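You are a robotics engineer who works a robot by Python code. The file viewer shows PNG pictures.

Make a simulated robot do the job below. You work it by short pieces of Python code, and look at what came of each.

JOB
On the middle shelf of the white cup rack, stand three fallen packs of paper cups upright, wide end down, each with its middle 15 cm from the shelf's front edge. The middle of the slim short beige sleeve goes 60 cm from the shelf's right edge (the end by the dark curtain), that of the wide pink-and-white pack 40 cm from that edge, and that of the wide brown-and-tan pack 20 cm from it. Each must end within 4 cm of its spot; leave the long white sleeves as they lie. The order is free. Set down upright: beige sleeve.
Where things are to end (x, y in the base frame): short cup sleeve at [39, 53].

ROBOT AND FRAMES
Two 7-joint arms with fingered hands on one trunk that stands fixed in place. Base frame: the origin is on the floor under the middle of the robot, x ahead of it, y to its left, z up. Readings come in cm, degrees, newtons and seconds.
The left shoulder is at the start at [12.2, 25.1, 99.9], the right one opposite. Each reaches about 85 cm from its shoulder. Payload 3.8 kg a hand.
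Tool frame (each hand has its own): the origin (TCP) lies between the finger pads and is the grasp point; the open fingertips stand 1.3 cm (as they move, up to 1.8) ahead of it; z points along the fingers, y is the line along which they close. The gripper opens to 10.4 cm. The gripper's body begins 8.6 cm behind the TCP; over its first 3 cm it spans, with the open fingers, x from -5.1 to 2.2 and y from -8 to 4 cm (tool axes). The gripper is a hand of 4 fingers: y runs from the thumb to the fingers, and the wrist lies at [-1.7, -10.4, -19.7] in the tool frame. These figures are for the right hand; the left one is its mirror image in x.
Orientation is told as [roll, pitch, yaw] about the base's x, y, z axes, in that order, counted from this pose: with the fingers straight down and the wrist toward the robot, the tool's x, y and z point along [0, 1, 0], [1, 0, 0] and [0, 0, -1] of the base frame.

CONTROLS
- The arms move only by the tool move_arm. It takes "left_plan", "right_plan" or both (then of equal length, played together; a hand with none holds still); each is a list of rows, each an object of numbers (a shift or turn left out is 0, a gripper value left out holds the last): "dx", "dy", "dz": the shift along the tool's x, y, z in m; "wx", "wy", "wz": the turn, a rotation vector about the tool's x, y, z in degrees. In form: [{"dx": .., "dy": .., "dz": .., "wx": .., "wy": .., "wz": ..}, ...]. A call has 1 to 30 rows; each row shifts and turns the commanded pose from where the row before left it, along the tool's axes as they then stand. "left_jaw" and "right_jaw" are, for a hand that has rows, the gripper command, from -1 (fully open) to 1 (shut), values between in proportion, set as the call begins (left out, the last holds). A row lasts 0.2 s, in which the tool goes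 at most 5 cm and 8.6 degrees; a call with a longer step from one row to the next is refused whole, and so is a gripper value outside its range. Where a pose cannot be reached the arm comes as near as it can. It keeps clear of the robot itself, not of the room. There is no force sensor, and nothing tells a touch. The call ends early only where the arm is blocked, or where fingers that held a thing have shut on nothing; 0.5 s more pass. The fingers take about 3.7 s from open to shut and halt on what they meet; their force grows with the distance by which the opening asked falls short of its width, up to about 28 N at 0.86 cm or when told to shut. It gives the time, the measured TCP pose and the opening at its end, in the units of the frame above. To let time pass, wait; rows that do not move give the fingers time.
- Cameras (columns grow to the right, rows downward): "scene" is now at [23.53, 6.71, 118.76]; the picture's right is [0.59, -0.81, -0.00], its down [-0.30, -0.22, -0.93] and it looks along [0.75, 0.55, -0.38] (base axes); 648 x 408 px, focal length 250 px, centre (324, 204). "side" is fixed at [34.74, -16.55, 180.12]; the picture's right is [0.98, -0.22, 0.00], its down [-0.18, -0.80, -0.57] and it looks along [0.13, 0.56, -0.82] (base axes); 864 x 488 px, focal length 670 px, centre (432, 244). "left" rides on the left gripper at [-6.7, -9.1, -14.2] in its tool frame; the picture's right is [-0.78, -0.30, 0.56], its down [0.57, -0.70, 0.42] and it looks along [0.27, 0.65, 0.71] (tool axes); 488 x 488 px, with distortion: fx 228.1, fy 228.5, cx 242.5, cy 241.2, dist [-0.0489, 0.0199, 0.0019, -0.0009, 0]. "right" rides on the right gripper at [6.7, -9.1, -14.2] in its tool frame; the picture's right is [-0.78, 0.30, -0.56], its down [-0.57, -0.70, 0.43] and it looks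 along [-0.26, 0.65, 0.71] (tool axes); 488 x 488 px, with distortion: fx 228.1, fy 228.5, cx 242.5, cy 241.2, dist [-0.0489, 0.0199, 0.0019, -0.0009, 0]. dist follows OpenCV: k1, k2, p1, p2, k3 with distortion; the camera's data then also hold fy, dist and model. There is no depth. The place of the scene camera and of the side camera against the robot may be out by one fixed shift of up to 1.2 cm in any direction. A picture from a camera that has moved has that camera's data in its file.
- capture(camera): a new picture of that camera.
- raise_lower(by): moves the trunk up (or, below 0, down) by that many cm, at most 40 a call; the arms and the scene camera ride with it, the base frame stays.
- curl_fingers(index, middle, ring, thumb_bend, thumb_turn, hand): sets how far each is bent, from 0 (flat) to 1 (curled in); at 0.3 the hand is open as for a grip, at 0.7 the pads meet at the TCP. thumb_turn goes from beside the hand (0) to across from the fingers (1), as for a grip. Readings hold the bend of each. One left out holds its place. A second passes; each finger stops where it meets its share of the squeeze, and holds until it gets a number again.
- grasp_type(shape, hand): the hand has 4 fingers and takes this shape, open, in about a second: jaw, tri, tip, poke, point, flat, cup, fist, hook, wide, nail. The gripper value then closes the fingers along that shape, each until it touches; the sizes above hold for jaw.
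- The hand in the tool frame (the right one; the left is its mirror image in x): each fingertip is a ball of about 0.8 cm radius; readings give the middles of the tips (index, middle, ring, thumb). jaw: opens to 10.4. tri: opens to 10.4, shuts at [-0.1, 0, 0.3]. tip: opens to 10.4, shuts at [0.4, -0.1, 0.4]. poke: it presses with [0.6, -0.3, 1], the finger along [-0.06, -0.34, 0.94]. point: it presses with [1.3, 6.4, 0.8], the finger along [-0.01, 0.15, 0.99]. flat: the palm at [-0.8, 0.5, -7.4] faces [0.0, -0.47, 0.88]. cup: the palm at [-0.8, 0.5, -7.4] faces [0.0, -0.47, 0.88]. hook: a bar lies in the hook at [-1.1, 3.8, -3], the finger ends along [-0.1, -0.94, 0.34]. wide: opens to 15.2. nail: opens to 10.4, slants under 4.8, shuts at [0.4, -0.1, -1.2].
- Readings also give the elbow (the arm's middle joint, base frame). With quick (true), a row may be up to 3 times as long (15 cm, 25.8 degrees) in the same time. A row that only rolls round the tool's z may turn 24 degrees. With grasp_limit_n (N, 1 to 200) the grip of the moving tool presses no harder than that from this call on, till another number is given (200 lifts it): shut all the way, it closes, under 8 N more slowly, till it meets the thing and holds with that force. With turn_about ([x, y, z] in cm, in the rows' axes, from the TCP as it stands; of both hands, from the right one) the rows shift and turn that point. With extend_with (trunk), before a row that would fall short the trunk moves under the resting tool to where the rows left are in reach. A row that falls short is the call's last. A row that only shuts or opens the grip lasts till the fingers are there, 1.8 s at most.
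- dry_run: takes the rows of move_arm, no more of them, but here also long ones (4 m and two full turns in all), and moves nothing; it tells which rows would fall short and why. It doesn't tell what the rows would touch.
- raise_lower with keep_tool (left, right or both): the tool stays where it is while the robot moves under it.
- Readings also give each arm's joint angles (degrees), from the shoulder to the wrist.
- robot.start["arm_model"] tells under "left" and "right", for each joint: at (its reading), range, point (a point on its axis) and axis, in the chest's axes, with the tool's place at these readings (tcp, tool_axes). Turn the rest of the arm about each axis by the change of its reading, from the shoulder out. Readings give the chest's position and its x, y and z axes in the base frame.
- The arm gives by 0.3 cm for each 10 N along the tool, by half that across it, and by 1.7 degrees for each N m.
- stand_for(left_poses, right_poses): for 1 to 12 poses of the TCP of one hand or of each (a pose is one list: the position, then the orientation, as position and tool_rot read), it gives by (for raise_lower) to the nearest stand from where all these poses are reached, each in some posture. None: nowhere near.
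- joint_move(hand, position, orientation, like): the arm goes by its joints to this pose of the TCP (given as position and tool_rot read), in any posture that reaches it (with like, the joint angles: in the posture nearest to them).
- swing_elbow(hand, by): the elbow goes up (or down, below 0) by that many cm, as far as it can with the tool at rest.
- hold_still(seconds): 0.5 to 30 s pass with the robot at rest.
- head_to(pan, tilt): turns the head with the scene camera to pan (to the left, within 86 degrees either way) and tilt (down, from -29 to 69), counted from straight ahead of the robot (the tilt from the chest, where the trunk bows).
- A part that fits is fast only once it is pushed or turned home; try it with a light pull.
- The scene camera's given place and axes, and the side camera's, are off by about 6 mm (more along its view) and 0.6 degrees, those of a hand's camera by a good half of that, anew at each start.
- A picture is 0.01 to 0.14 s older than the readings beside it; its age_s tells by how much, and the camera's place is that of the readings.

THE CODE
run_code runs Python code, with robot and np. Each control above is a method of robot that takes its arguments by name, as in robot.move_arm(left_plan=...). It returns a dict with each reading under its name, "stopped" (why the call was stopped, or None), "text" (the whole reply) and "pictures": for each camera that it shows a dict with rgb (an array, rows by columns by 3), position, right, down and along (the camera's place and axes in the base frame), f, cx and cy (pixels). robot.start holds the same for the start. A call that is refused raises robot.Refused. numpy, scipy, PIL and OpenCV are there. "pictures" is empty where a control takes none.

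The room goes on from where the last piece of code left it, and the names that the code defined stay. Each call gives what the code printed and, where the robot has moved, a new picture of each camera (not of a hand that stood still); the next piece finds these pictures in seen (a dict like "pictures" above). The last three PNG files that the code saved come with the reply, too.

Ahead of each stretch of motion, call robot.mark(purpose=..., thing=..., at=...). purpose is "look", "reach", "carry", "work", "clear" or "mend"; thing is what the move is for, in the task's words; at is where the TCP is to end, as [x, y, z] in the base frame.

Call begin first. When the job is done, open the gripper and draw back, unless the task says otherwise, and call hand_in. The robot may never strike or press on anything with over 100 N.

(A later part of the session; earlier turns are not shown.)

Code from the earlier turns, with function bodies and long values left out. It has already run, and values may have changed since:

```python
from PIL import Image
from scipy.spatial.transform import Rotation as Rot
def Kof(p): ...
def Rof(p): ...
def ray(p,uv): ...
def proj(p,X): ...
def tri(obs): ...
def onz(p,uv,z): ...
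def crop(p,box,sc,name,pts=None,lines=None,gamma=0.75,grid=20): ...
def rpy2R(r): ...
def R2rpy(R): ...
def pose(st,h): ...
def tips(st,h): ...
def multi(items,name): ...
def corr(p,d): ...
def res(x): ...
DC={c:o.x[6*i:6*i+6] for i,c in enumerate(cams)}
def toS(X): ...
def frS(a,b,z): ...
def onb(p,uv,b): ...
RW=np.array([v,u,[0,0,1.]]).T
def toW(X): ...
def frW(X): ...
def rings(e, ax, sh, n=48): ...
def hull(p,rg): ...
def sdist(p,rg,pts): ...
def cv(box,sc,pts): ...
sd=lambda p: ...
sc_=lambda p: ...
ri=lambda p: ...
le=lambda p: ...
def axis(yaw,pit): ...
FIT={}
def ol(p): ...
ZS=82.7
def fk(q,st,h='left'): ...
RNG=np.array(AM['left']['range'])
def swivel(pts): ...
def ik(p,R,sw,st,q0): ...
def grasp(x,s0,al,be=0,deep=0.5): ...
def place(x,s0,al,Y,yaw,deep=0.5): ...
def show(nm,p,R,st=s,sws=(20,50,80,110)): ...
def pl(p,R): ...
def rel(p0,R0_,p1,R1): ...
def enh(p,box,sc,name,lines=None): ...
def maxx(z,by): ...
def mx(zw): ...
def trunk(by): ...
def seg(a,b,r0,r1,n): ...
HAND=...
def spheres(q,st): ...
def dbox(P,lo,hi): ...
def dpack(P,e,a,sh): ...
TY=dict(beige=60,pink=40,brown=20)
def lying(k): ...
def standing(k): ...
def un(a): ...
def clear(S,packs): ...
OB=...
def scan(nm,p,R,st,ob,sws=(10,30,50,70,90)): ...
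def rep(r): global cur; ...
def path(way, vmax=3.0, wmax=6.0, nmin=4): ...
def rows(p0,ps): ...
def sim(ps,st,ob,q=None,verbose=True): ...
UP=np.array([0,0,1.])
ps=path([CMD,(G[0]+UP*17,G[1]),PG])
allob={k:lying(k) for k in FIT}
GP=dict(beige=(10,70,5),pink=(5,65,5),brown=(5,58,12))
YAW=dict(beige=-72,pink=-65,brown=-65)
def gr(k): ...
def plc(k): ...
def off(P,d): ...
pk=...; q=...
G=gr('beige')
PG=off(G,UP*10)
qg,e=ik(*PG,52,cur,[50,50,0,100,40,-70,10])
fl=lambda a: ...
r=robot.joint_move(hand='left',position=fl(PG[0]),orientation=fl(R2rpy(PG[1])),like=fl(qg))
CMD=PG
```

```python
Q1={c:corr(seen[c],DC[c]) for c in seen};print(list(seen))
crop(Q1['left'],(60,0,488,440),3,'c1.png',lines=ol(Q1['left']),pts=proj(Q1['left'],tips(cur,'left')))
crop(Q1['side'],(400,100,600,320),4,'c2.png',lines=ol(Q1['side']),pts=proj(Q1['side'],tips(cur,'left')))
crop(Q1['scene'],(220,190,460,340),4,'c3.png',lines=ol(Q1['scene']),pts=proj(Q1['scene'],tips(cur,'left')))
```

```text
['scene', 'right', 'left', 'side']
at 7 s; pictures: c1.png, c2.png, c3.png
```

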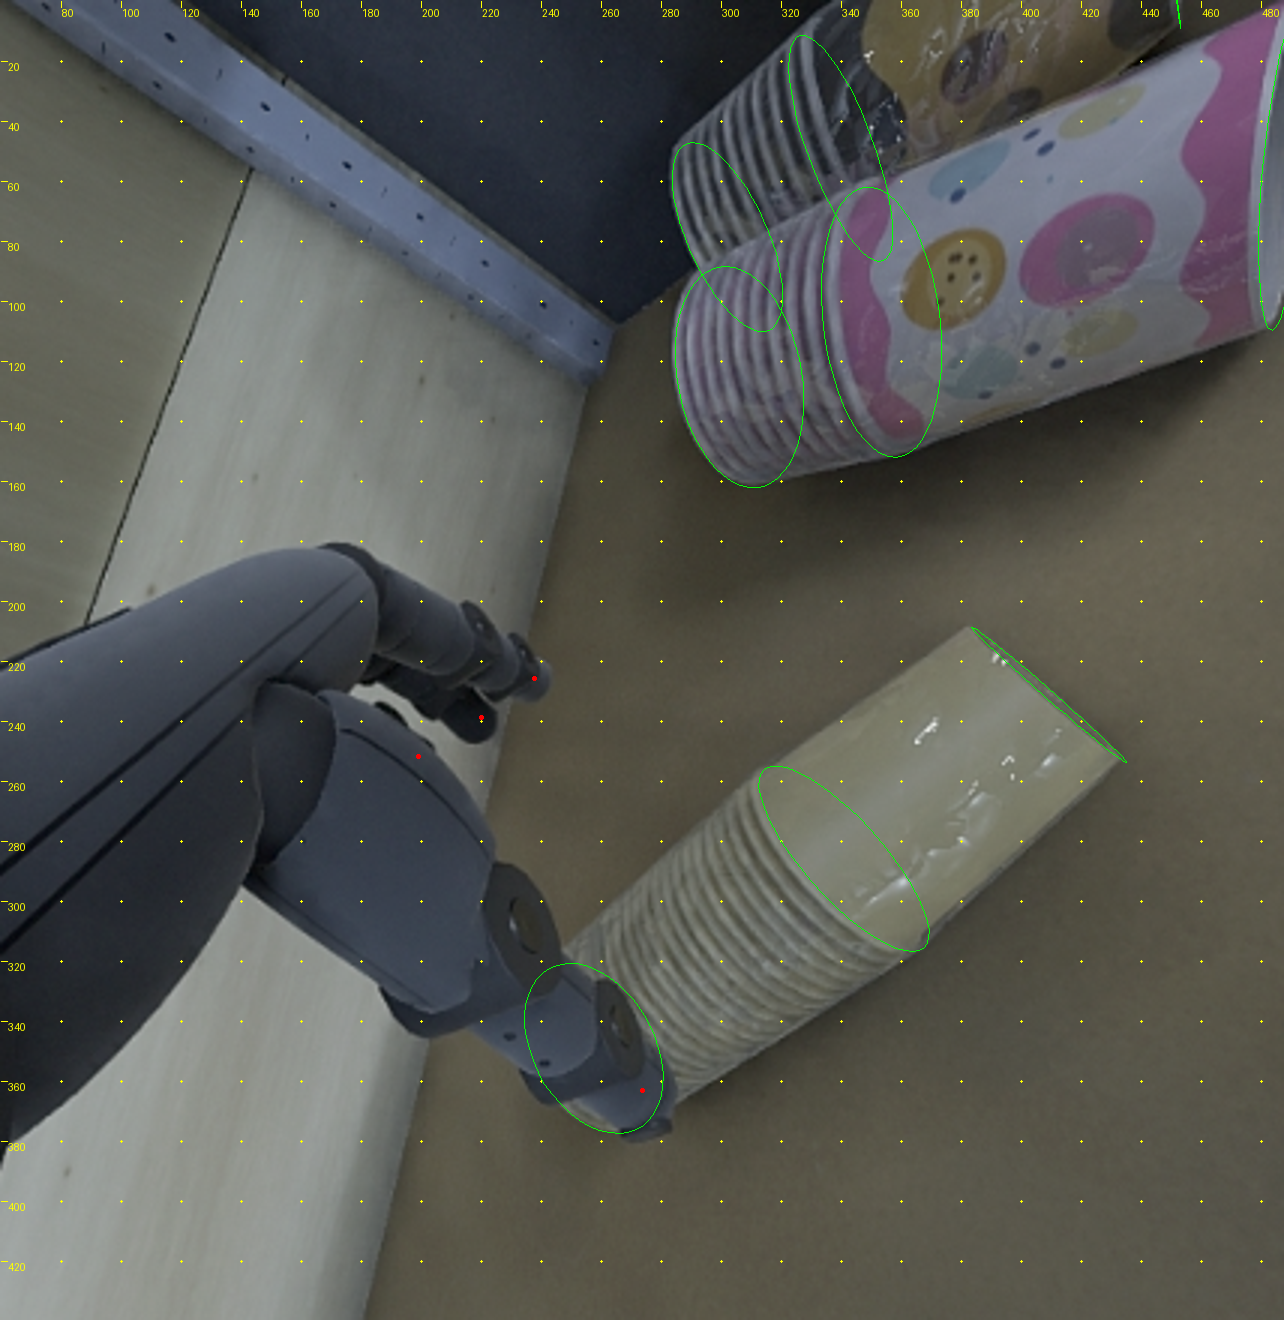

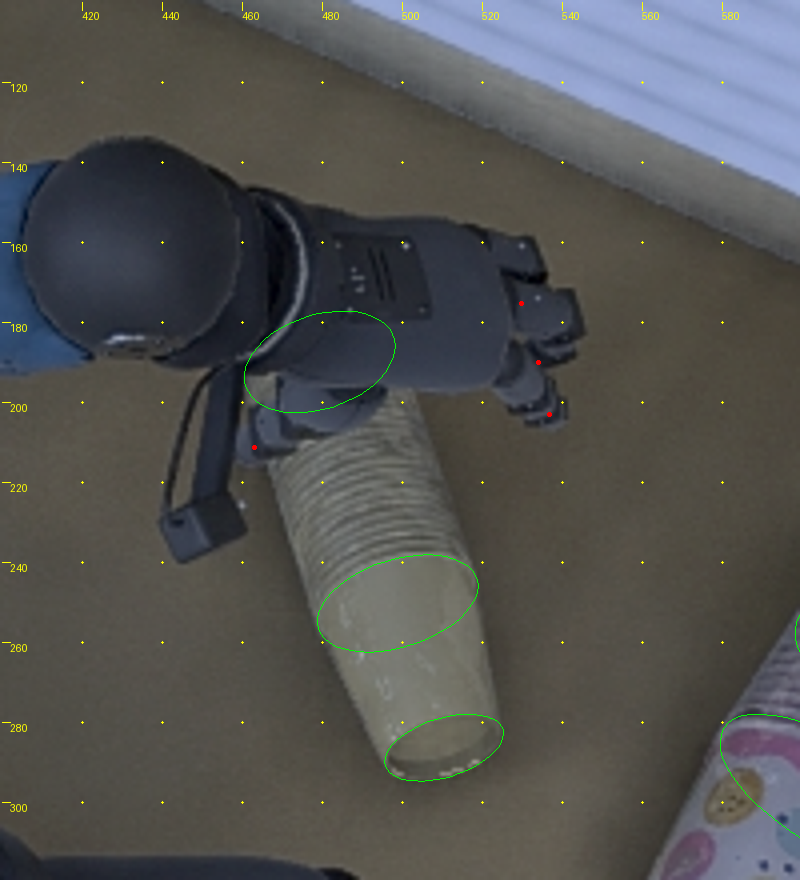

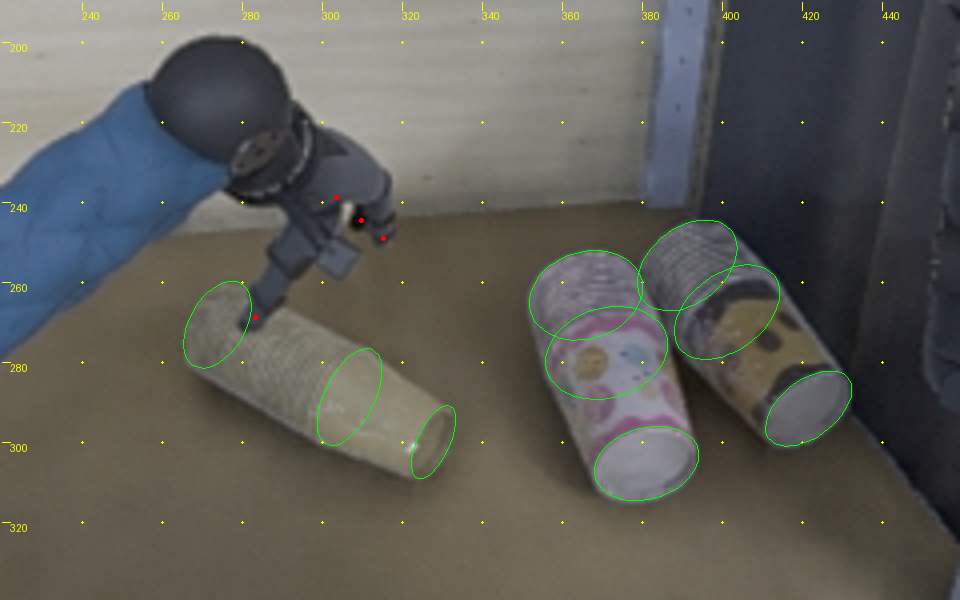

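```python
def go(ps,**kw):
    global CMD
    r=robot.move_arm(left_plan=rows(CMD,ps),**kw);CMD=ps[-1];rep(r)
    p,R=pose(r,'left');print(' err',RW.T@(p-CMD[0]),np.degrees(Rot.from_matrix(R@CMD[1].T).magnitude()).round(2));return r
r=go(path([CMD,G],vmax=2.5))
if r['stopped'] is None and np.linalg.norm(pose(r,'left')[0]-G[0])<0.5:
    r=robot.move_arm(left_plan=[{}],left_jaw=1,grasp_limit_n=14);rep(r);print(r['text'][:300])
```

```text
t 9.0 stopped None | TCP W [24.99 39.43 85.95] rpy [19.8, -4.9, -0.6] width 10.35 
 q [37.7, 49.1, -22.5, 96.2, 25.6, -71.2, 14.4] elbow W [-1.76 70.07 97.47] sw 55 chest [5.11, 0.13, 115.29] 
 bend [0.3, 0.3, 0.3, 0.3, 0.98] tips [[-1.24, 5.87, 0.28], [1.04, 6.08, 0.45], [3.48, 5.96, 0.0], [-0.01, -6.02, 0.03]]
 err [ 0.07 -0.01 -0.09] 0.43
t 11.1 stopped None | TCP W [25.01 39.45 85.96] rpy [19.8, -4.9, -0.6] width 6.24 
 q [37.7, 49.1, -22.5, 96.3, 25.6, -71.3, 14.4] elbow W [-1.76 70.07 97.47] sw 55 chest [5.11, 0.13, 115.29] 
 bend [0.46, 0.45, 0.45, 0.47, 1.0] tips [[-1.02, 3.82, 0.48], [1.07, 4.08, 0.38], [3.32, 4.15, 0.03], [-0.03, -3.87, 0.33]]
time: 11.1
left_position: [60.88, 46.14, 85.96]
left_tool_rot: [19.8, -4.9, -0.6]
left_width: 6.24
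left_shape: jaw
left_bend: [0.46, 0.45, 0.45, 0.47, 1.0]
left_fingertips: [[-1.02, 3.82, 0.48], [1.07, 4.08, 0.38], [3.32, 4.15, 0.03], [-0.03, -3.87, 0.33]]
left_joint angles: [37.7, 49.1, -22.5, 96.3
at 11 s; pictures: scene, left, side
```

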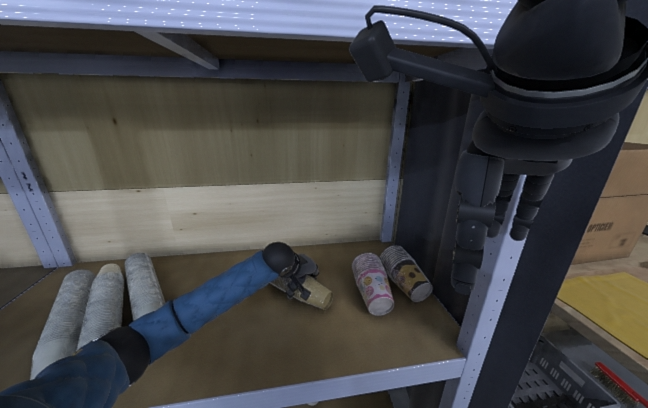

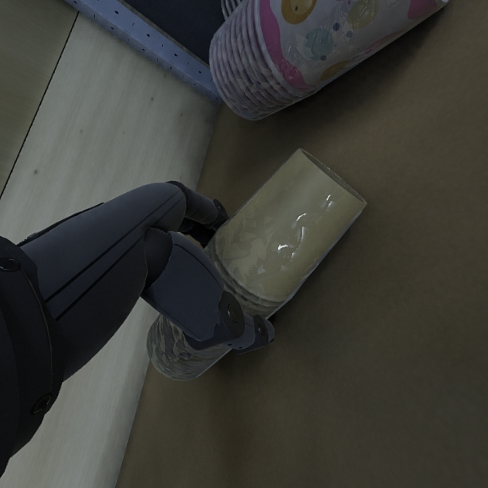

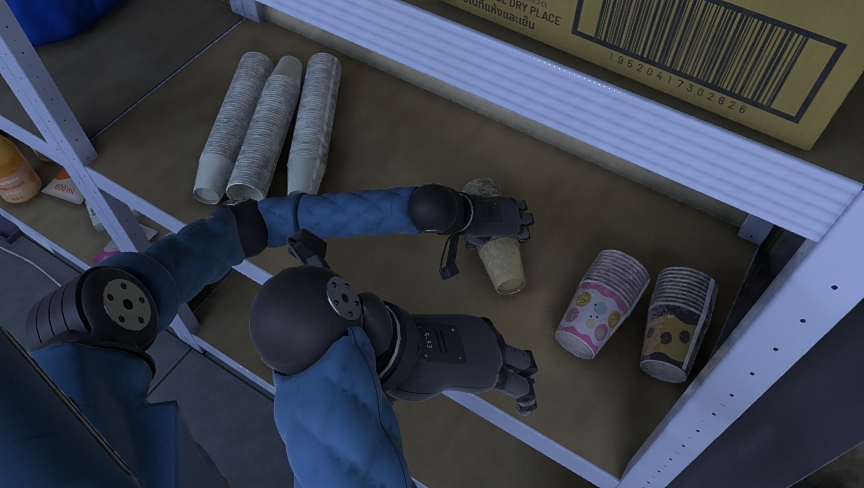

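```python
def held(k,Gp):
    x=FIT[k];return (Gp[1].T@(x[:3]-Gp[0]),Gp[1].T@axis(x[3],x[4]),x[5:9])
def hring(H,P): return rings(P[0]+P[1]@H[0],P[1]@H[1],H[2])
def hclear(H,ps,ob):
    out=[];w={}
    for P in ps:
        rg=hring(H,P);X=toW(np.vstack(rg+[(rg[0]+rg[1])/2,(rg[1]+rg[2])/2]));out.append(round(X[:,2].min()-ZS,1))
        for k,x in clear(np.c_[X,np.zeros(len(X))],ob).items():w[k]=min(w.get(k,99),x)
    print('held low',fl(out),{k:x for k,x in w.items() if x<10})
H=held('beige',pose(cur,'left'));PL=plc('beige')
ps=path([G,off(G,UP*12),off(PL,UP*8),off(PL,UP*2.5)])
sim(ps,cur,OB['beige']);hclear(H,ps,OB['beige'])
print(robot.dry_run(left_plan=rows(CMD,ps+[PL]))['text'])
Q1={c:corr(seen[c],DC[c]) for c in seen}
crop(Q1['left'],(120,120,400,400),3,'c1.png',lines=ol(Q1['left']),pts=proj(Q1['left'],tips(cur,'left')))
```

```text
sim n 21 q [ -8.  13.  60. 127.  59. -61.  50.] sw 22 E [-25.88  74.54  84.97] jm 16 {'shelf': 9.4, 'w1': 5.9, 'w2': 9.5}
held low [1.1, 2.8, 4.4, 5.1, 5.5, 5.6, 5.6, 5.6, 5.4, 5.3, 5.2, 5.1, 4.9, 4.8, 4.8, 4.7, 4.6, 4.4, 4.0, 3.4, 2.5] {'shelf': 1.1, 'w1': 6.8, 'pink': 7.9}
every row is in reach
left fingertips at the last pose, as now bent (base frame): [[41.9, 56.6, 94.3], [41.4, 57.1, 92.3], [40.4, 57.6, 90.4], [38.0, 49.8, 93.4]]
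at 11 s; pictures: scene, side, c1.png
```

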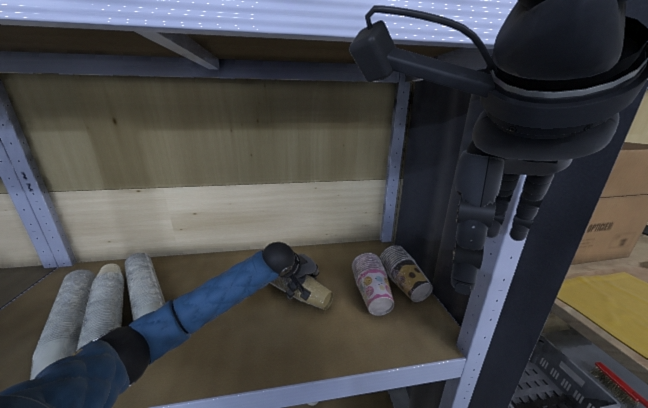

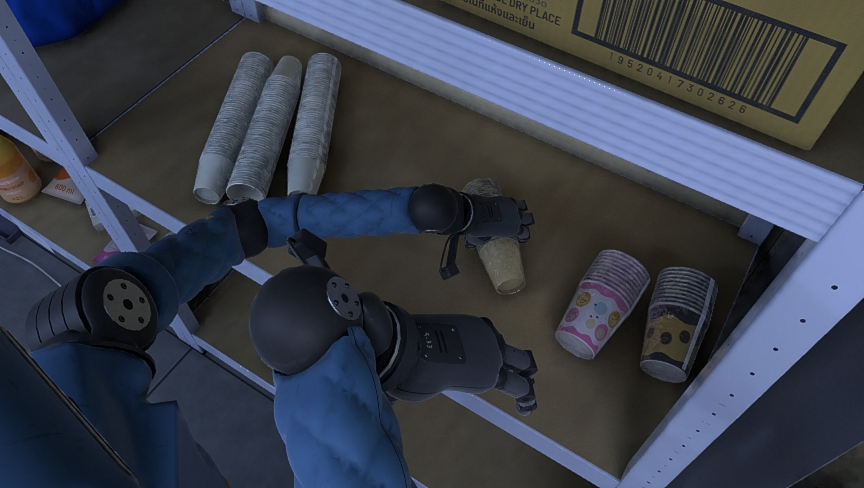

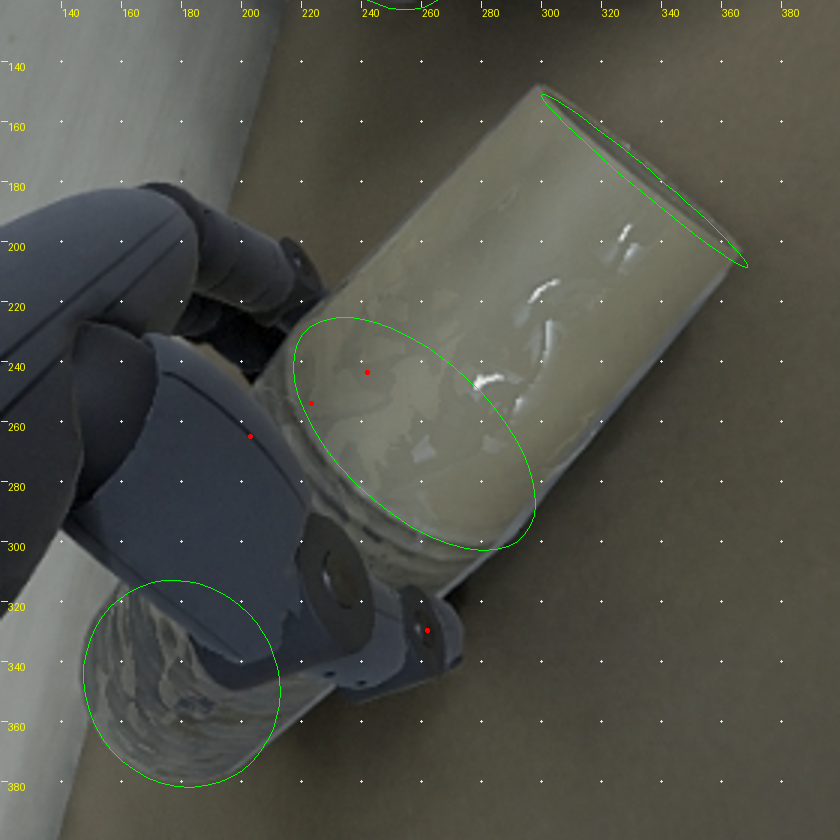

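```python
robot.mark(purpose='carry',thing='slim short beige sleeve',at=fl(PL[0]))
r=go(ps)
```

```text
t 15.8 stopped None | TCP W [15.24 59.6  96.18] rpy [-69.9, 0.0, 63.2] width 6.25 
 q [-8.9, 13.3, 59.8, 128.0, 59.5, -60.5, 51.1] elbow W [-25.9   75.02  84.99] sw 23 chest [5.01, 0.14, 115.37] 
 bend [0.46, 0.45, 0.45, 0.47, 0.99] tips [[-1.02, 3.82, 0.48], [1.07, 4.08, 0.38], [3.32, 4.15, 0.03], [-0.03, -3.87, 0.33]]
 err [ 0.14 -0.11  0.19] 0.13
at 16 s; pictures: scene, left, side
```

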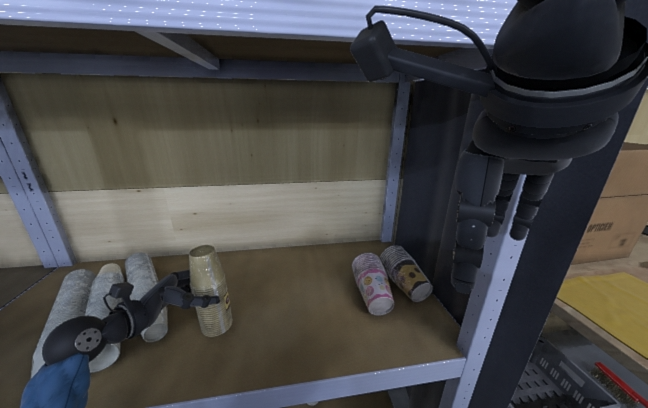

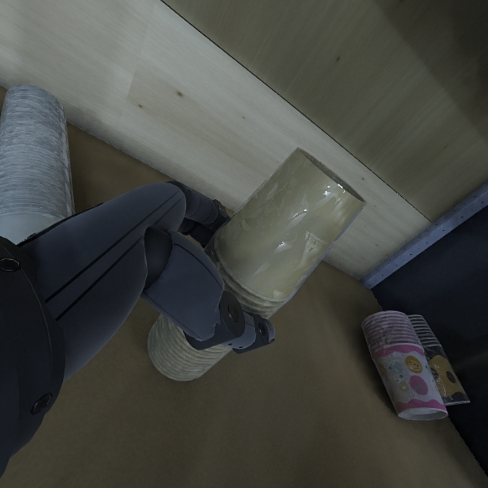

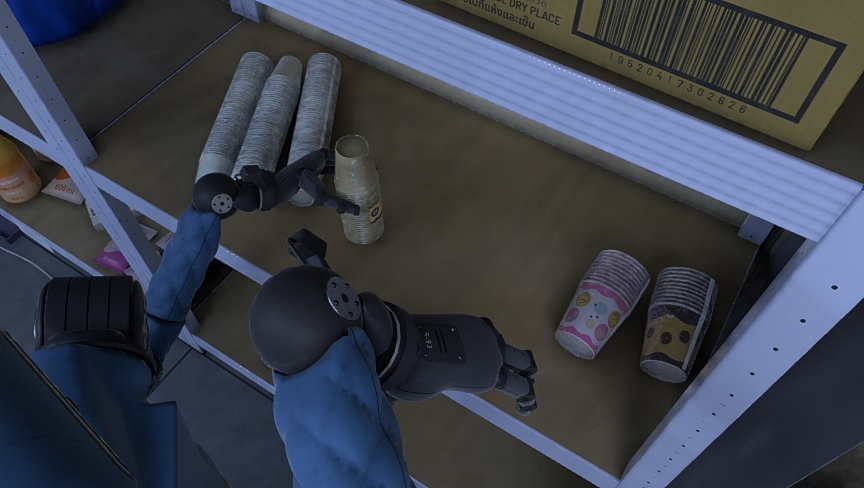

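```python
def views(rg,cs=('left','side','scene')):
    global Q1,BX
    Q1={c:corr(seen[c],DC[c]) for c in seen};BX={}
    for i,c in enumerate(cs):
        p=Q1[c];uv=proj(p,np.vstack(rg));h,w=p['rgb'].shape[:2]
        b=(max(0,int(uv[:,0].min())-30),max(0,int(uv[:,1].min())-30),min(w,int(uv[:,0].max())+30),min(h,int(uv[:,1].max())+30))
        sc=max(2,int(850/max(b[2]-b[0],b[3]-b[1])));BX[c]=(b,sc)
        crop(p,b,sc,f'c{i+1}.png',lines=[proj(p,r_) for r_ in rg],pts=proj(p,tips(cur,'left')))
    print(BX)
views(hring(H,pose(cur,'left')))
```

```text
{'left': ((119, 115, 403, 407), 2), 'side': ((306, 103, 414, 274), 4), 'scene': ((160, 212, 263, 365), 5)}
at 16 s; pictures: c1.png, c2.png, c3.png
```

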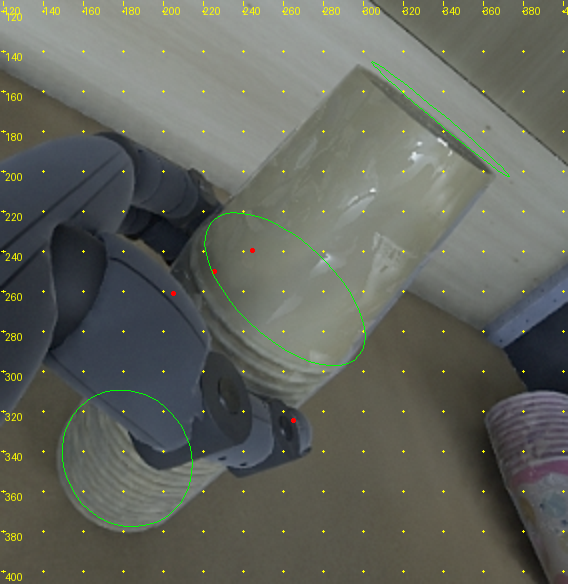

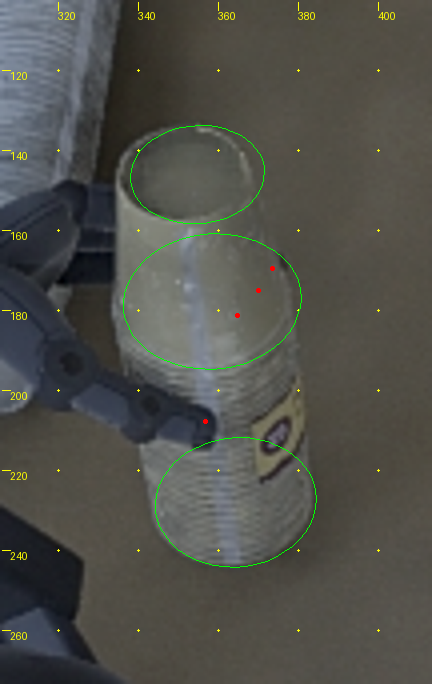

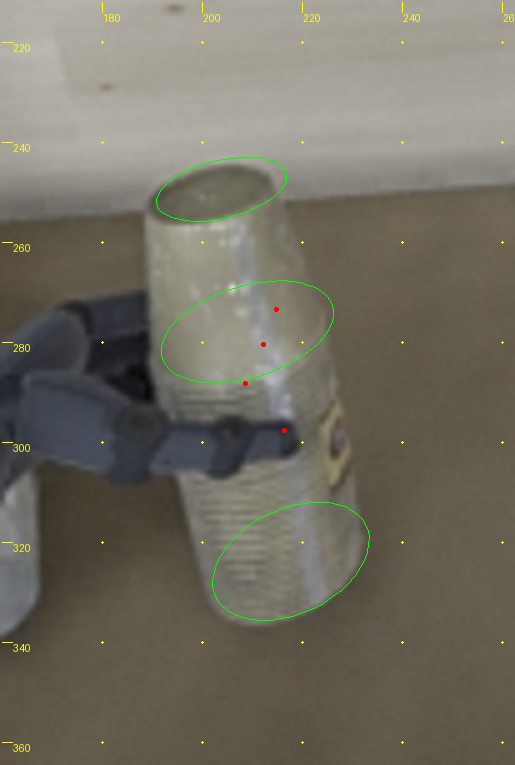

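```python
before=seen['left']['rgb'].copy()
r=go([off(PL,UP*d) for d in (1.7,0.9,0.3,-0.1,-0.35)])
```

```text
t 17.0 stopped None | TCP W [15.1  59.77 93.67] rpy [-70.0, -0.4, 63.0] width 6.29 
 q [-12.9, 12.7, 56.9, 125.2, 61.2, -53.3, 48.1] elbow W [-27.78  76.16  85.34] sw 27 chest [4.99, 0.16, 115.4] 
 bend [0.46, 0.45, 0.45, 0.47, 0.99] tips [[-1.02, 3.82, 0.48], [1.07, 4.08, 0.38], [3.32, 4.15, 0.03], [-0.08, -3.88, 0.32]]
 err [0.01 0.05 0.53] 0.42
at 17 s; pictures: scene, left, side
```

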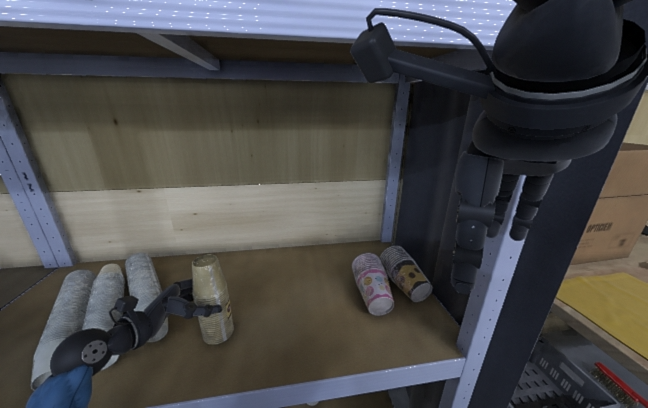

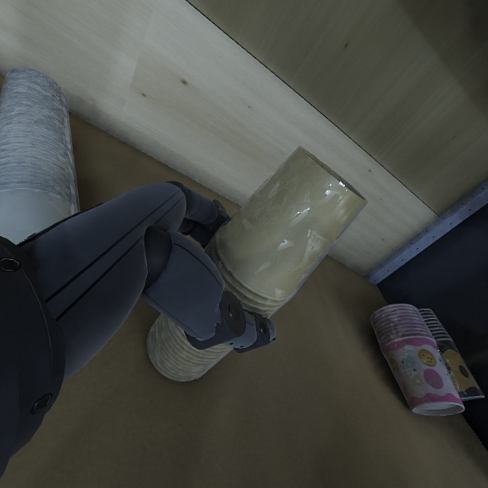

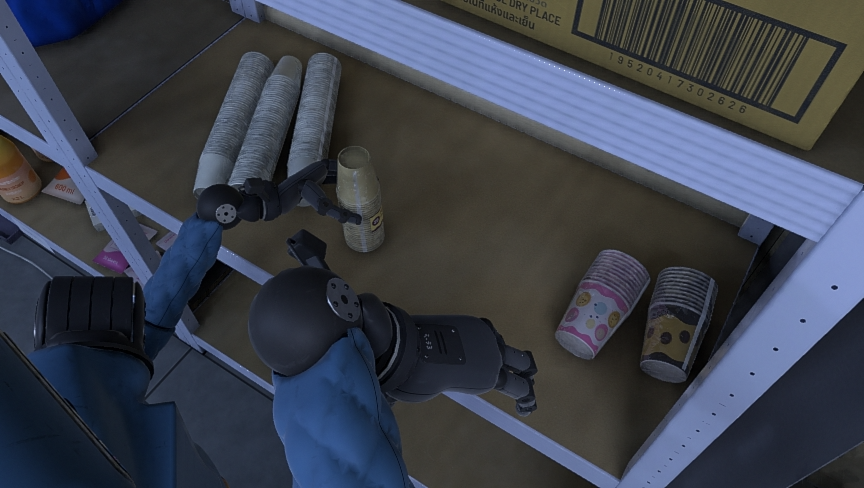

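```python
def cmp(a,b,box,name,sc=3):
    g=lambda x:(255*(x.mean(2)/255.)**.6).astype(np.uint8)
    im=Image.fromarray(np.dstack([g(a),g(b),g(b)])).crop(box);im.resize((im.width*sc,im.height*sc),Image.BICUBIC).save(name)
views(hring(H,pose(cur,'left')),('side','scene'))
cmp(before,seen['left']['rgb'],(120,120,400,400),'c3.png')
```

```text
{'side': ((306, 115, 414, 282), 5), 'scene': ((162, 223, 263, 373), 5)}
at 17 s; pictures: c1.png, c2.png, c3.png
```

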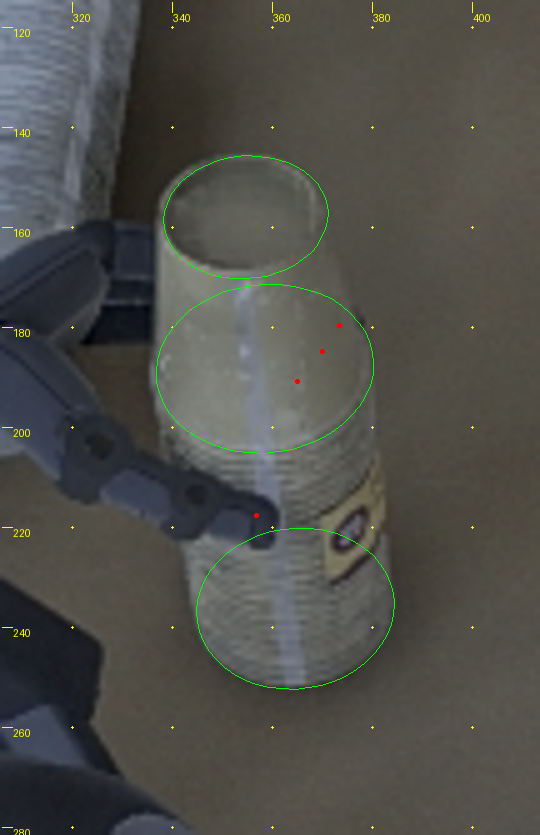

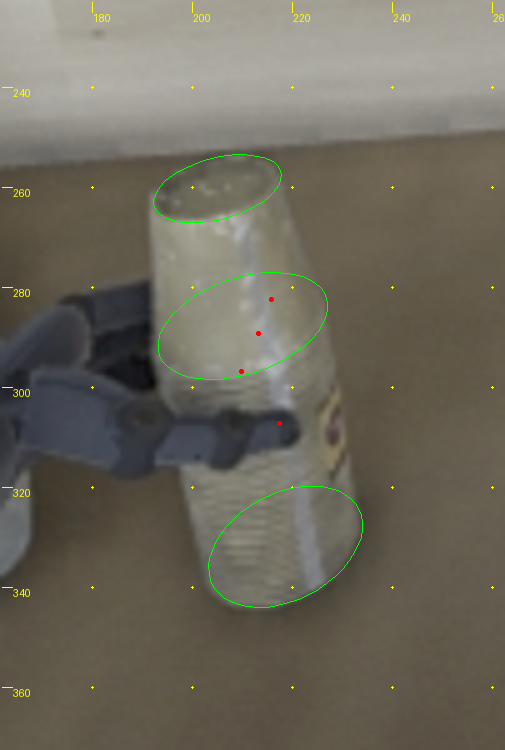

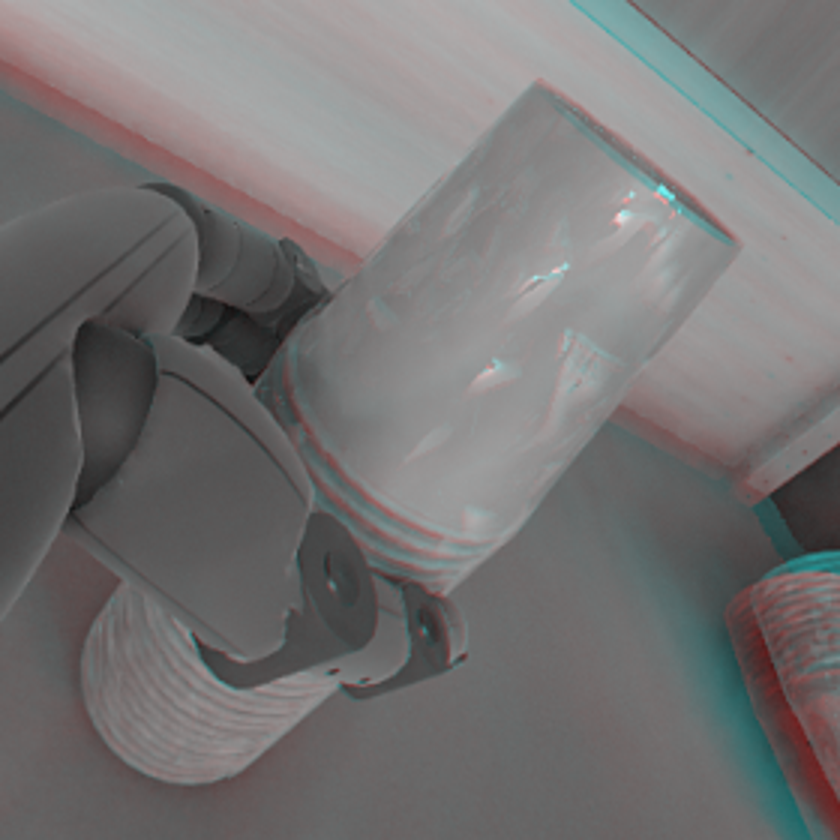

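```python
def fing(w=10.4):
    h=w/2+.8;S=[seg([0,-h,.2],[0,-6,-10],1.0,1.7,8)]
    for x in(-1.2,1.1,3.5): S+=[seg([x,h,.3],[x,h*.6+2.7,-3.2],.9,1.1,4),seg([x,h*.6+2.7,-3.2],[x,3.8,-6.5],1.1,1.2,4)]
    return np.vstack(S)
def fclear(ps,ob,w=10.4):
    F=np.vstack([fing(w),HAND]);out=[]
    for p,R in ps:
        c=clear(np.c_[toW(p+F[:,:3]@R.T),F[:,3]],ob);k=min(c,key=c.get);out.append(f'{k[:3]}{c[k]}')
    print('hand',' '.join(out))
ob={'beige':standing('beige'),'pink':lying('pink'),'brown':lying('brown')}
n=axis(YAW['beige'],0)
B=off(CMD,-n*3+UP*18)
ps1=path([CMD,off(CMD,-n*5+UP*4),B]);q=sim(ps1,cur,ob);fclear(ps1,ob)
G=gr('pink');PG=off(G,UP*7)
ps2=path([B,off(B,UP*4+n*6),off(G,UP*20),PG]);q=sim(ps2,cur,ob,q);fclear(ps2,ob)
ps3=path([PG,G]);q=sim(ps3,cur,ob,q)
for w in (10.4,9.8,9.4):
    fclear(ps3,{'brown':ob['brown']},w);fclear(ps3,{'pink':ob['pink']},w)
print(robot.dry_run(left_plan=rows(CMD,ps1[::2]+ps2+[G]))['text'])
```

```text
sim n 9 q [-13.  36.  73. 133.  67. -73.  75.] sw 29 E [-18.27  83.44  92.16] jm 11 {'shelf': 9.7, 'w1': 3.7, 'w2': 7.8, 'beige': 2.0}
hand bei1.5 bei1.6 bei2.1 bei2.7 bei3.2 bei3.6 bei4.0 bei4.8 bei5.3
sim n 26 q [-53. 154.  24.  82.  40.  -5.  56.] sw 146 E [  0.    53.09 127.53] jm -8 {'top': 4.2, 'beige': 8.3, 'pink': 7.8}
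hand bei5.3 bei5.5 bei6.1 bei7.0 bei8.2 bei8.5 bei8.4 bei8.3 bei8.5 bei8.7 bei9.2 bei10.0 bei10.6 bei11.4 bei12.2 bei13.0 bei13.9 bei14.9 pin14.2 pin12.7 pin11.1 pin9.6 pin7.9 pin5.7 pin4.0 pin3.3
sim n 5 q [-67. 149.  36.  78.  32. -10.  54.] sw 136 E [  2.25  53.78 120.92] jm -6 {'shelf': 8.3, 'top': 8.9, 'pink': 1.0, 'brown': 7.7}
hand bro4.5 bro3.6 bro2.4 bro1.6 bro1.4
hand pin2.8 pin1.9 pin1.0 pin0.9 pin0.8
hand bro4.7 bro3.8 bro2.6 bro1.9 bro1.6
hand pin2.6 pin1.6 pin0.7 pin0.6 pin0.5
hand bro4.8 bro3.9 bro2.7 bro2.0 bro1.8
hand pin2.4 pin1.5 pin0.5 pin0.4 pin0.3
Traceback (most recent call last):
  File "code26", line 20, in <module>
    print(robot.dry_run(left_plan=rows(CMD,ps1[::2]+ps2+[G]))['text'])
          ~~~~~~~~~~~~~^^^^^^^^^^^^^^^^^^^^^^^^^^^^^^^^^^^^^^
Refused: the rows must be a list of 1 to 30 entries
at 17 s; pictures: none, as the robot has not moved
```

```python
robot.mark(purpose='clear',thing='slim short beige sleeve',at=fl(B[0]))
r=robot.move_arm(left_plan=[{}],left_jaw=-1);rep(r)
if r['left_width']>9.8: r=go(ps1)
```

```text
t 18.6 stopped None | TCP W [15.12 59.77 93.23] rpy [-69.9, 0.0, 63.2] width 10.39 
 q [-12.9, 12.5, 56.8, 125.1, 61.1, -53.5, 48.2] elbow W [-27.53  75.95  85.35] sw 27 chest [4.91, 0.09, 115.34] 
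 bend [0.3, 0.3, 0.3, 0.3, 0.98] tips [[-1.18, 5.95, 0.26], [1.17, 5.88, 0.39], [3.51, 5.86, 0.01], [-0.01, -6.21, 0.03]]
t 20.9 stopped None | TCP W [ 14.24  62.49 111.12] rpy [-69.9, 0.1, 63.2] width 10.39 
 q [-13.2, 36.6, 74.2, 133.6, 67.8, -73.0, 75.3] elbow W [-18.34  83.45  92.18] sw 29 chest [4.91, 0.13, 115.34] 
 bend [0.3, 0.3, 0.3, 0.3, 0.97] tips [[-1.18, 5.95, 0.26], [1.17, 5.88, 0.39], [3.51, 5.86, 0.01], [-0.01, -6.21, 0.03]]
 err [ 0.07 -0.08 -0.02] 0.16
at 21 s; pictures: scene, left, side
```

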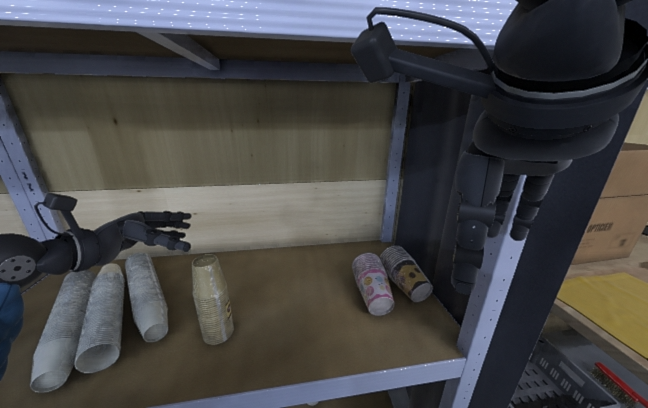

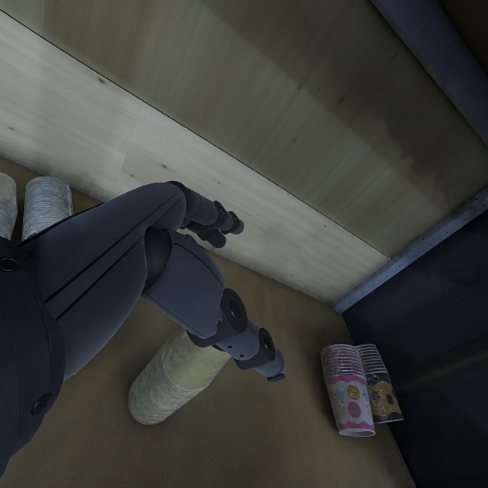

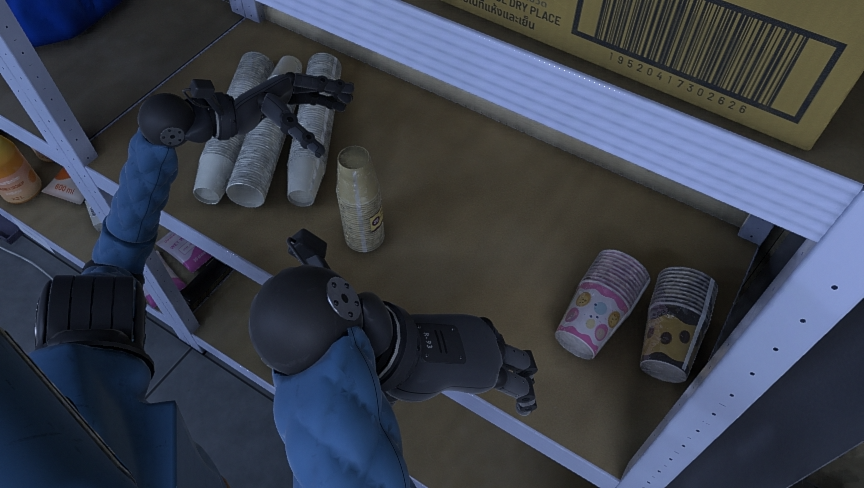

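```python
cands={}
for nm,way in {'a':[B,(frW([14,40,112]),B[1]),off(G,UP*17),PG],
               'b':[B,(frW([12,32,112]),B[1]),off(G,UP*15),PG],
               'c':[B,(frW([10,36,111]),B[1]),(frW([12,25,108]),B[1]),off(G,UP*14),PG]}.items():
    ps2=path(way,vmax=3.3,wmax=6.5);cands[nm]=ps2;print(nm);q=sim(ps2,cur,ob);fclear(ps2,ob);q=sim(ps3,cur,OB['pink'],q)
    PL=plc('pink');sim(path([G,off(G,UP*14),off(PL,UP*7),off(PL,UP*2.5)]),cur,OB['pink'],q)
    print(robot.dry_run(left_plan=rows(CMD,ps2[-28:]+[G]))['text'])
```

```text
a
sim n 25 q [ 69.  40. -54.  82.  51. -54. -23.] sw 64 E [  2.02  59.32 104.52] jm 7 {'beige': 4.3, 'pink': 7.8}
hand bei4.8 bei4.2 bei4.3 bei5.4 bei6.3 bei7.5 bei7.7 bei8.1 bei8.9 bei9.6 bei10.4 bei11.0 bei11.7 bei12.4 bei13.2 bei14.1 pin14.2 pin13.0 pin11.9 pin10.6 pin9.3 pin7.8 pin5.9 pin4.1 pin3.3
sim n 5 q [ 63.  39. -55.  78.  48. -46. -23.] sw 65 E [  0.91  59.47 101.71] jm 62 {'shelf': 8.3, 'beige': 5.1, 'brown': 7.7}
sim n 26 q [  5.  24.  11. 132.   1. -66.  99.] sw 26 E [-17.17  71.38  85.91] jm 12 {'shelf': 7.0, 'beige': 4.2, 'brown': 8.3}
every row is in reach
left fingertips at the last pose, as now bent (base frame): [[74.3, 22.0, 86.1], [75.8, 23.4, 87.1], [77.1, 24.8, 88.7], [67.1, 31.7, 85.8]]
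b
sim n 26 q [ 71.  41. -56.  82.  52. -53. -22.] sw 65 E [  2.21  59.47 105.  ] jm 5 {'beige': 4.3, 'pink': 7.8}
hand bei4.7 bei4.0 bei4.0 bei4.8 bei5.7 bei6.9 bei8.5 bei9.2 bei10.0 bei10.8 bei11.5 bei12.1 bei12.6 bei13.1 bei13.7 bei14.5 pin13.5 pin12.5 pin11.4 pin10.4 pin9.3 pin8.2 pin7.0 pin5.6 pin4.1 pin3.3
sim n 5 q [ 65.  39. -57.  78.  49. -45. -22.] sw 67 E [  1.13  59.57 102.18] jm 62 {'shelf': 8.3, 'beige': 5.0, 'brown': 7.7}
sim n 26 q [  5.  28.  10. 132.   0. -66. 104.] sw 30 E [-16.2   72.79  86.75] jm 12 {'shelf': 7.3, 'beige': 4.0, 'brown': 8.3}
every row is in reach
left fingertips at the last pose, as now bent (base frame): [[74.3, 22.1, 86.1], [75.8, 23.5, 87.2], [77.1, 24.8, 88.8], [67.1, 31.8, 85.8]]
c
sim n 29 q [ 74.  42. -61.  82.  54. -51. -20.] sw 69 E [  2.61  59.78 106.18] jm 1 {'shelf': 9.7, 'beige': 4.4, 'pink': 7.8}
hand bei4.7 bei3.8 bei3.5 bei3.9 bei4.6 bei5.7 bei7.6 bei10.1 bei12.3 bei13.5 bei14.2 bei14.6 bei14.8 bei14.9 pin14.5 pin13.5 pin12.6 pin11.7 pin11.0 pin10.3 pin9.6 pin8.9 pin8.2 pin7.6 pin6.8 pin6.1 pin5.1 pin4.1 pin3.3
sim n 5 q [ 67.  40. -63.  78.  50. -43. -19.] sw 71 E [  1.63  59.75 103.31] jm 62 {'shelf': 8.3, 'beige': 4.8, 'brown': 7.7}
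sim n 26 q [  3.  37.   5. 132.  -0. -66. 115.] sw 41 E [-13.5   76.19  89.53] jm 12 {'shelf': 8.2, 'beige': 3.8, 'brown': 8.3}
every row is in reach
left fingertips at the last pose, as now bent (base frame): [[74.3, 22.1, 86.1], [75.8, 23.5, 87.1], [77.1, 24.8, 88.7], [67.1, 31.8, 85.8]]
at 21 s; pictures: scene, side
```

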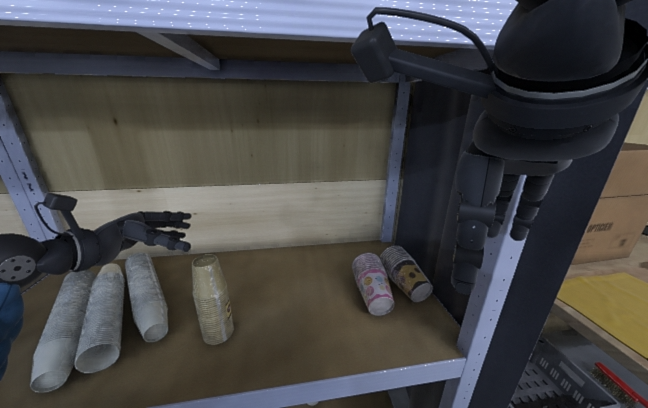

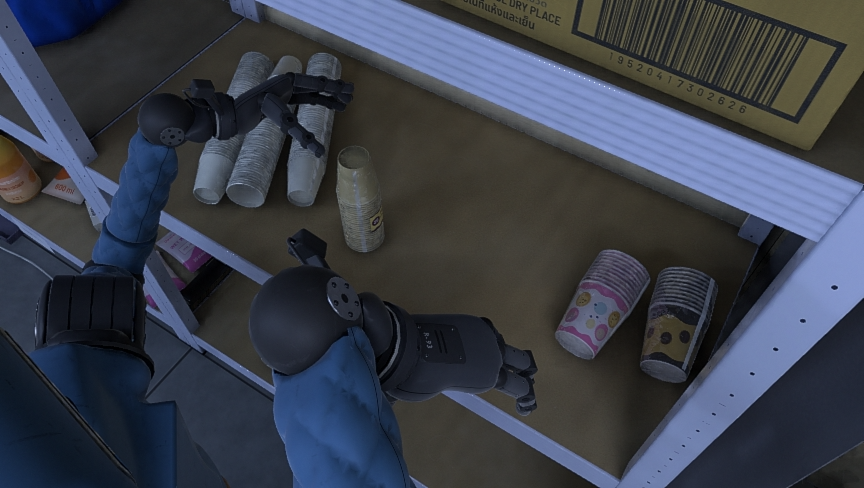

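```python
robot.mark(purpose='reach',thing='wide pink-and-white pack',at=fl(G[0]))
r=go(cands['a'])
```

```text
t 26.4 stopped None | TCP W [18.71 18.85 93.42] rpy [30.6, -5.1, -48.8] width 10.39 
 q [69.2, 40.5, -53.3, 83.6, 51.3, -55.0, -21.9] elbow W [  2.44  59.98 104.57] sw 63 chest [5.14, 0.12, 115.3] 
 bend [0.3, 0.3, 0.3, 0.3, 0.97] tips [[-1.18, 5.95, 0.26], [1.17, 5.88, 0.39], [3.51, 5.86, 0.01], [-0.01, -6.21, 0.03]]
 err [-0.04  0.05 -0.01] 0.41
at 26 s; pictures: scene, left, side
```

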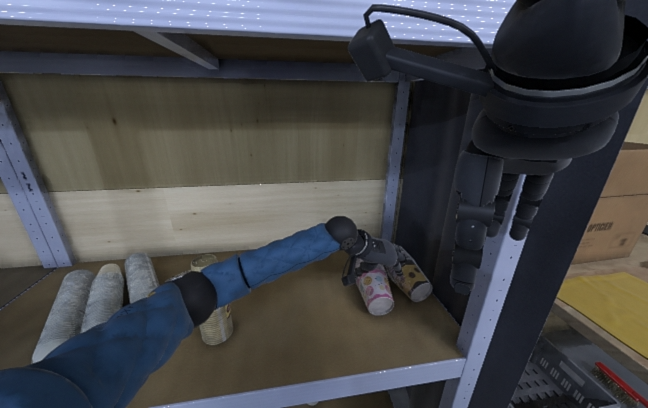

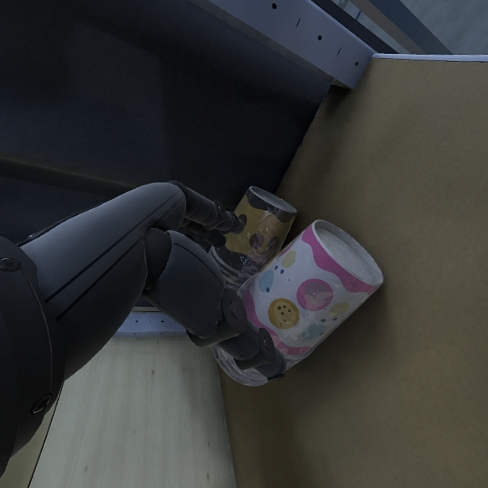

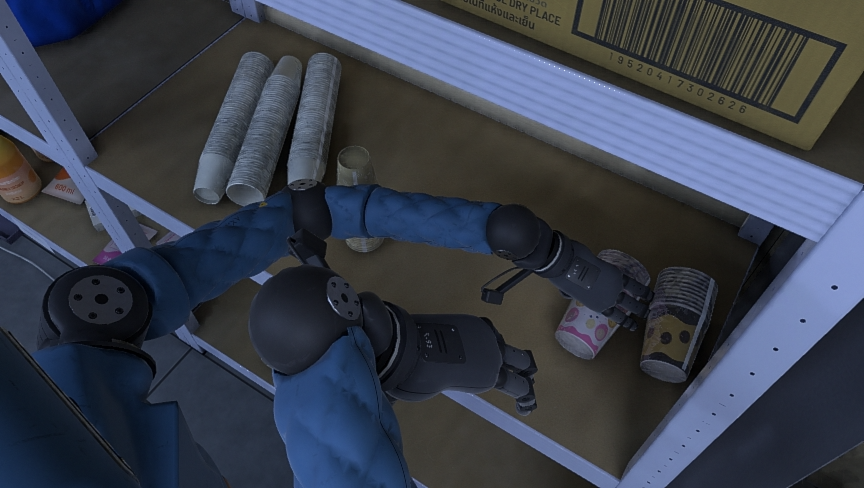

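```python
def lring(k): x=FIT[k];return rings(x[:3],axis(x[3],x[4]),x[5:9])
views(lring('pink')+lring('brown'))
```

```text
{'left': ((166, 157, 414, 416), 3), 'side': ((524, 219, 748, 412), 3), 'scene': ((321, 214, 462, 344), 6)}
at 26 s; pictures: c1.png, c2.png, c3.png
```

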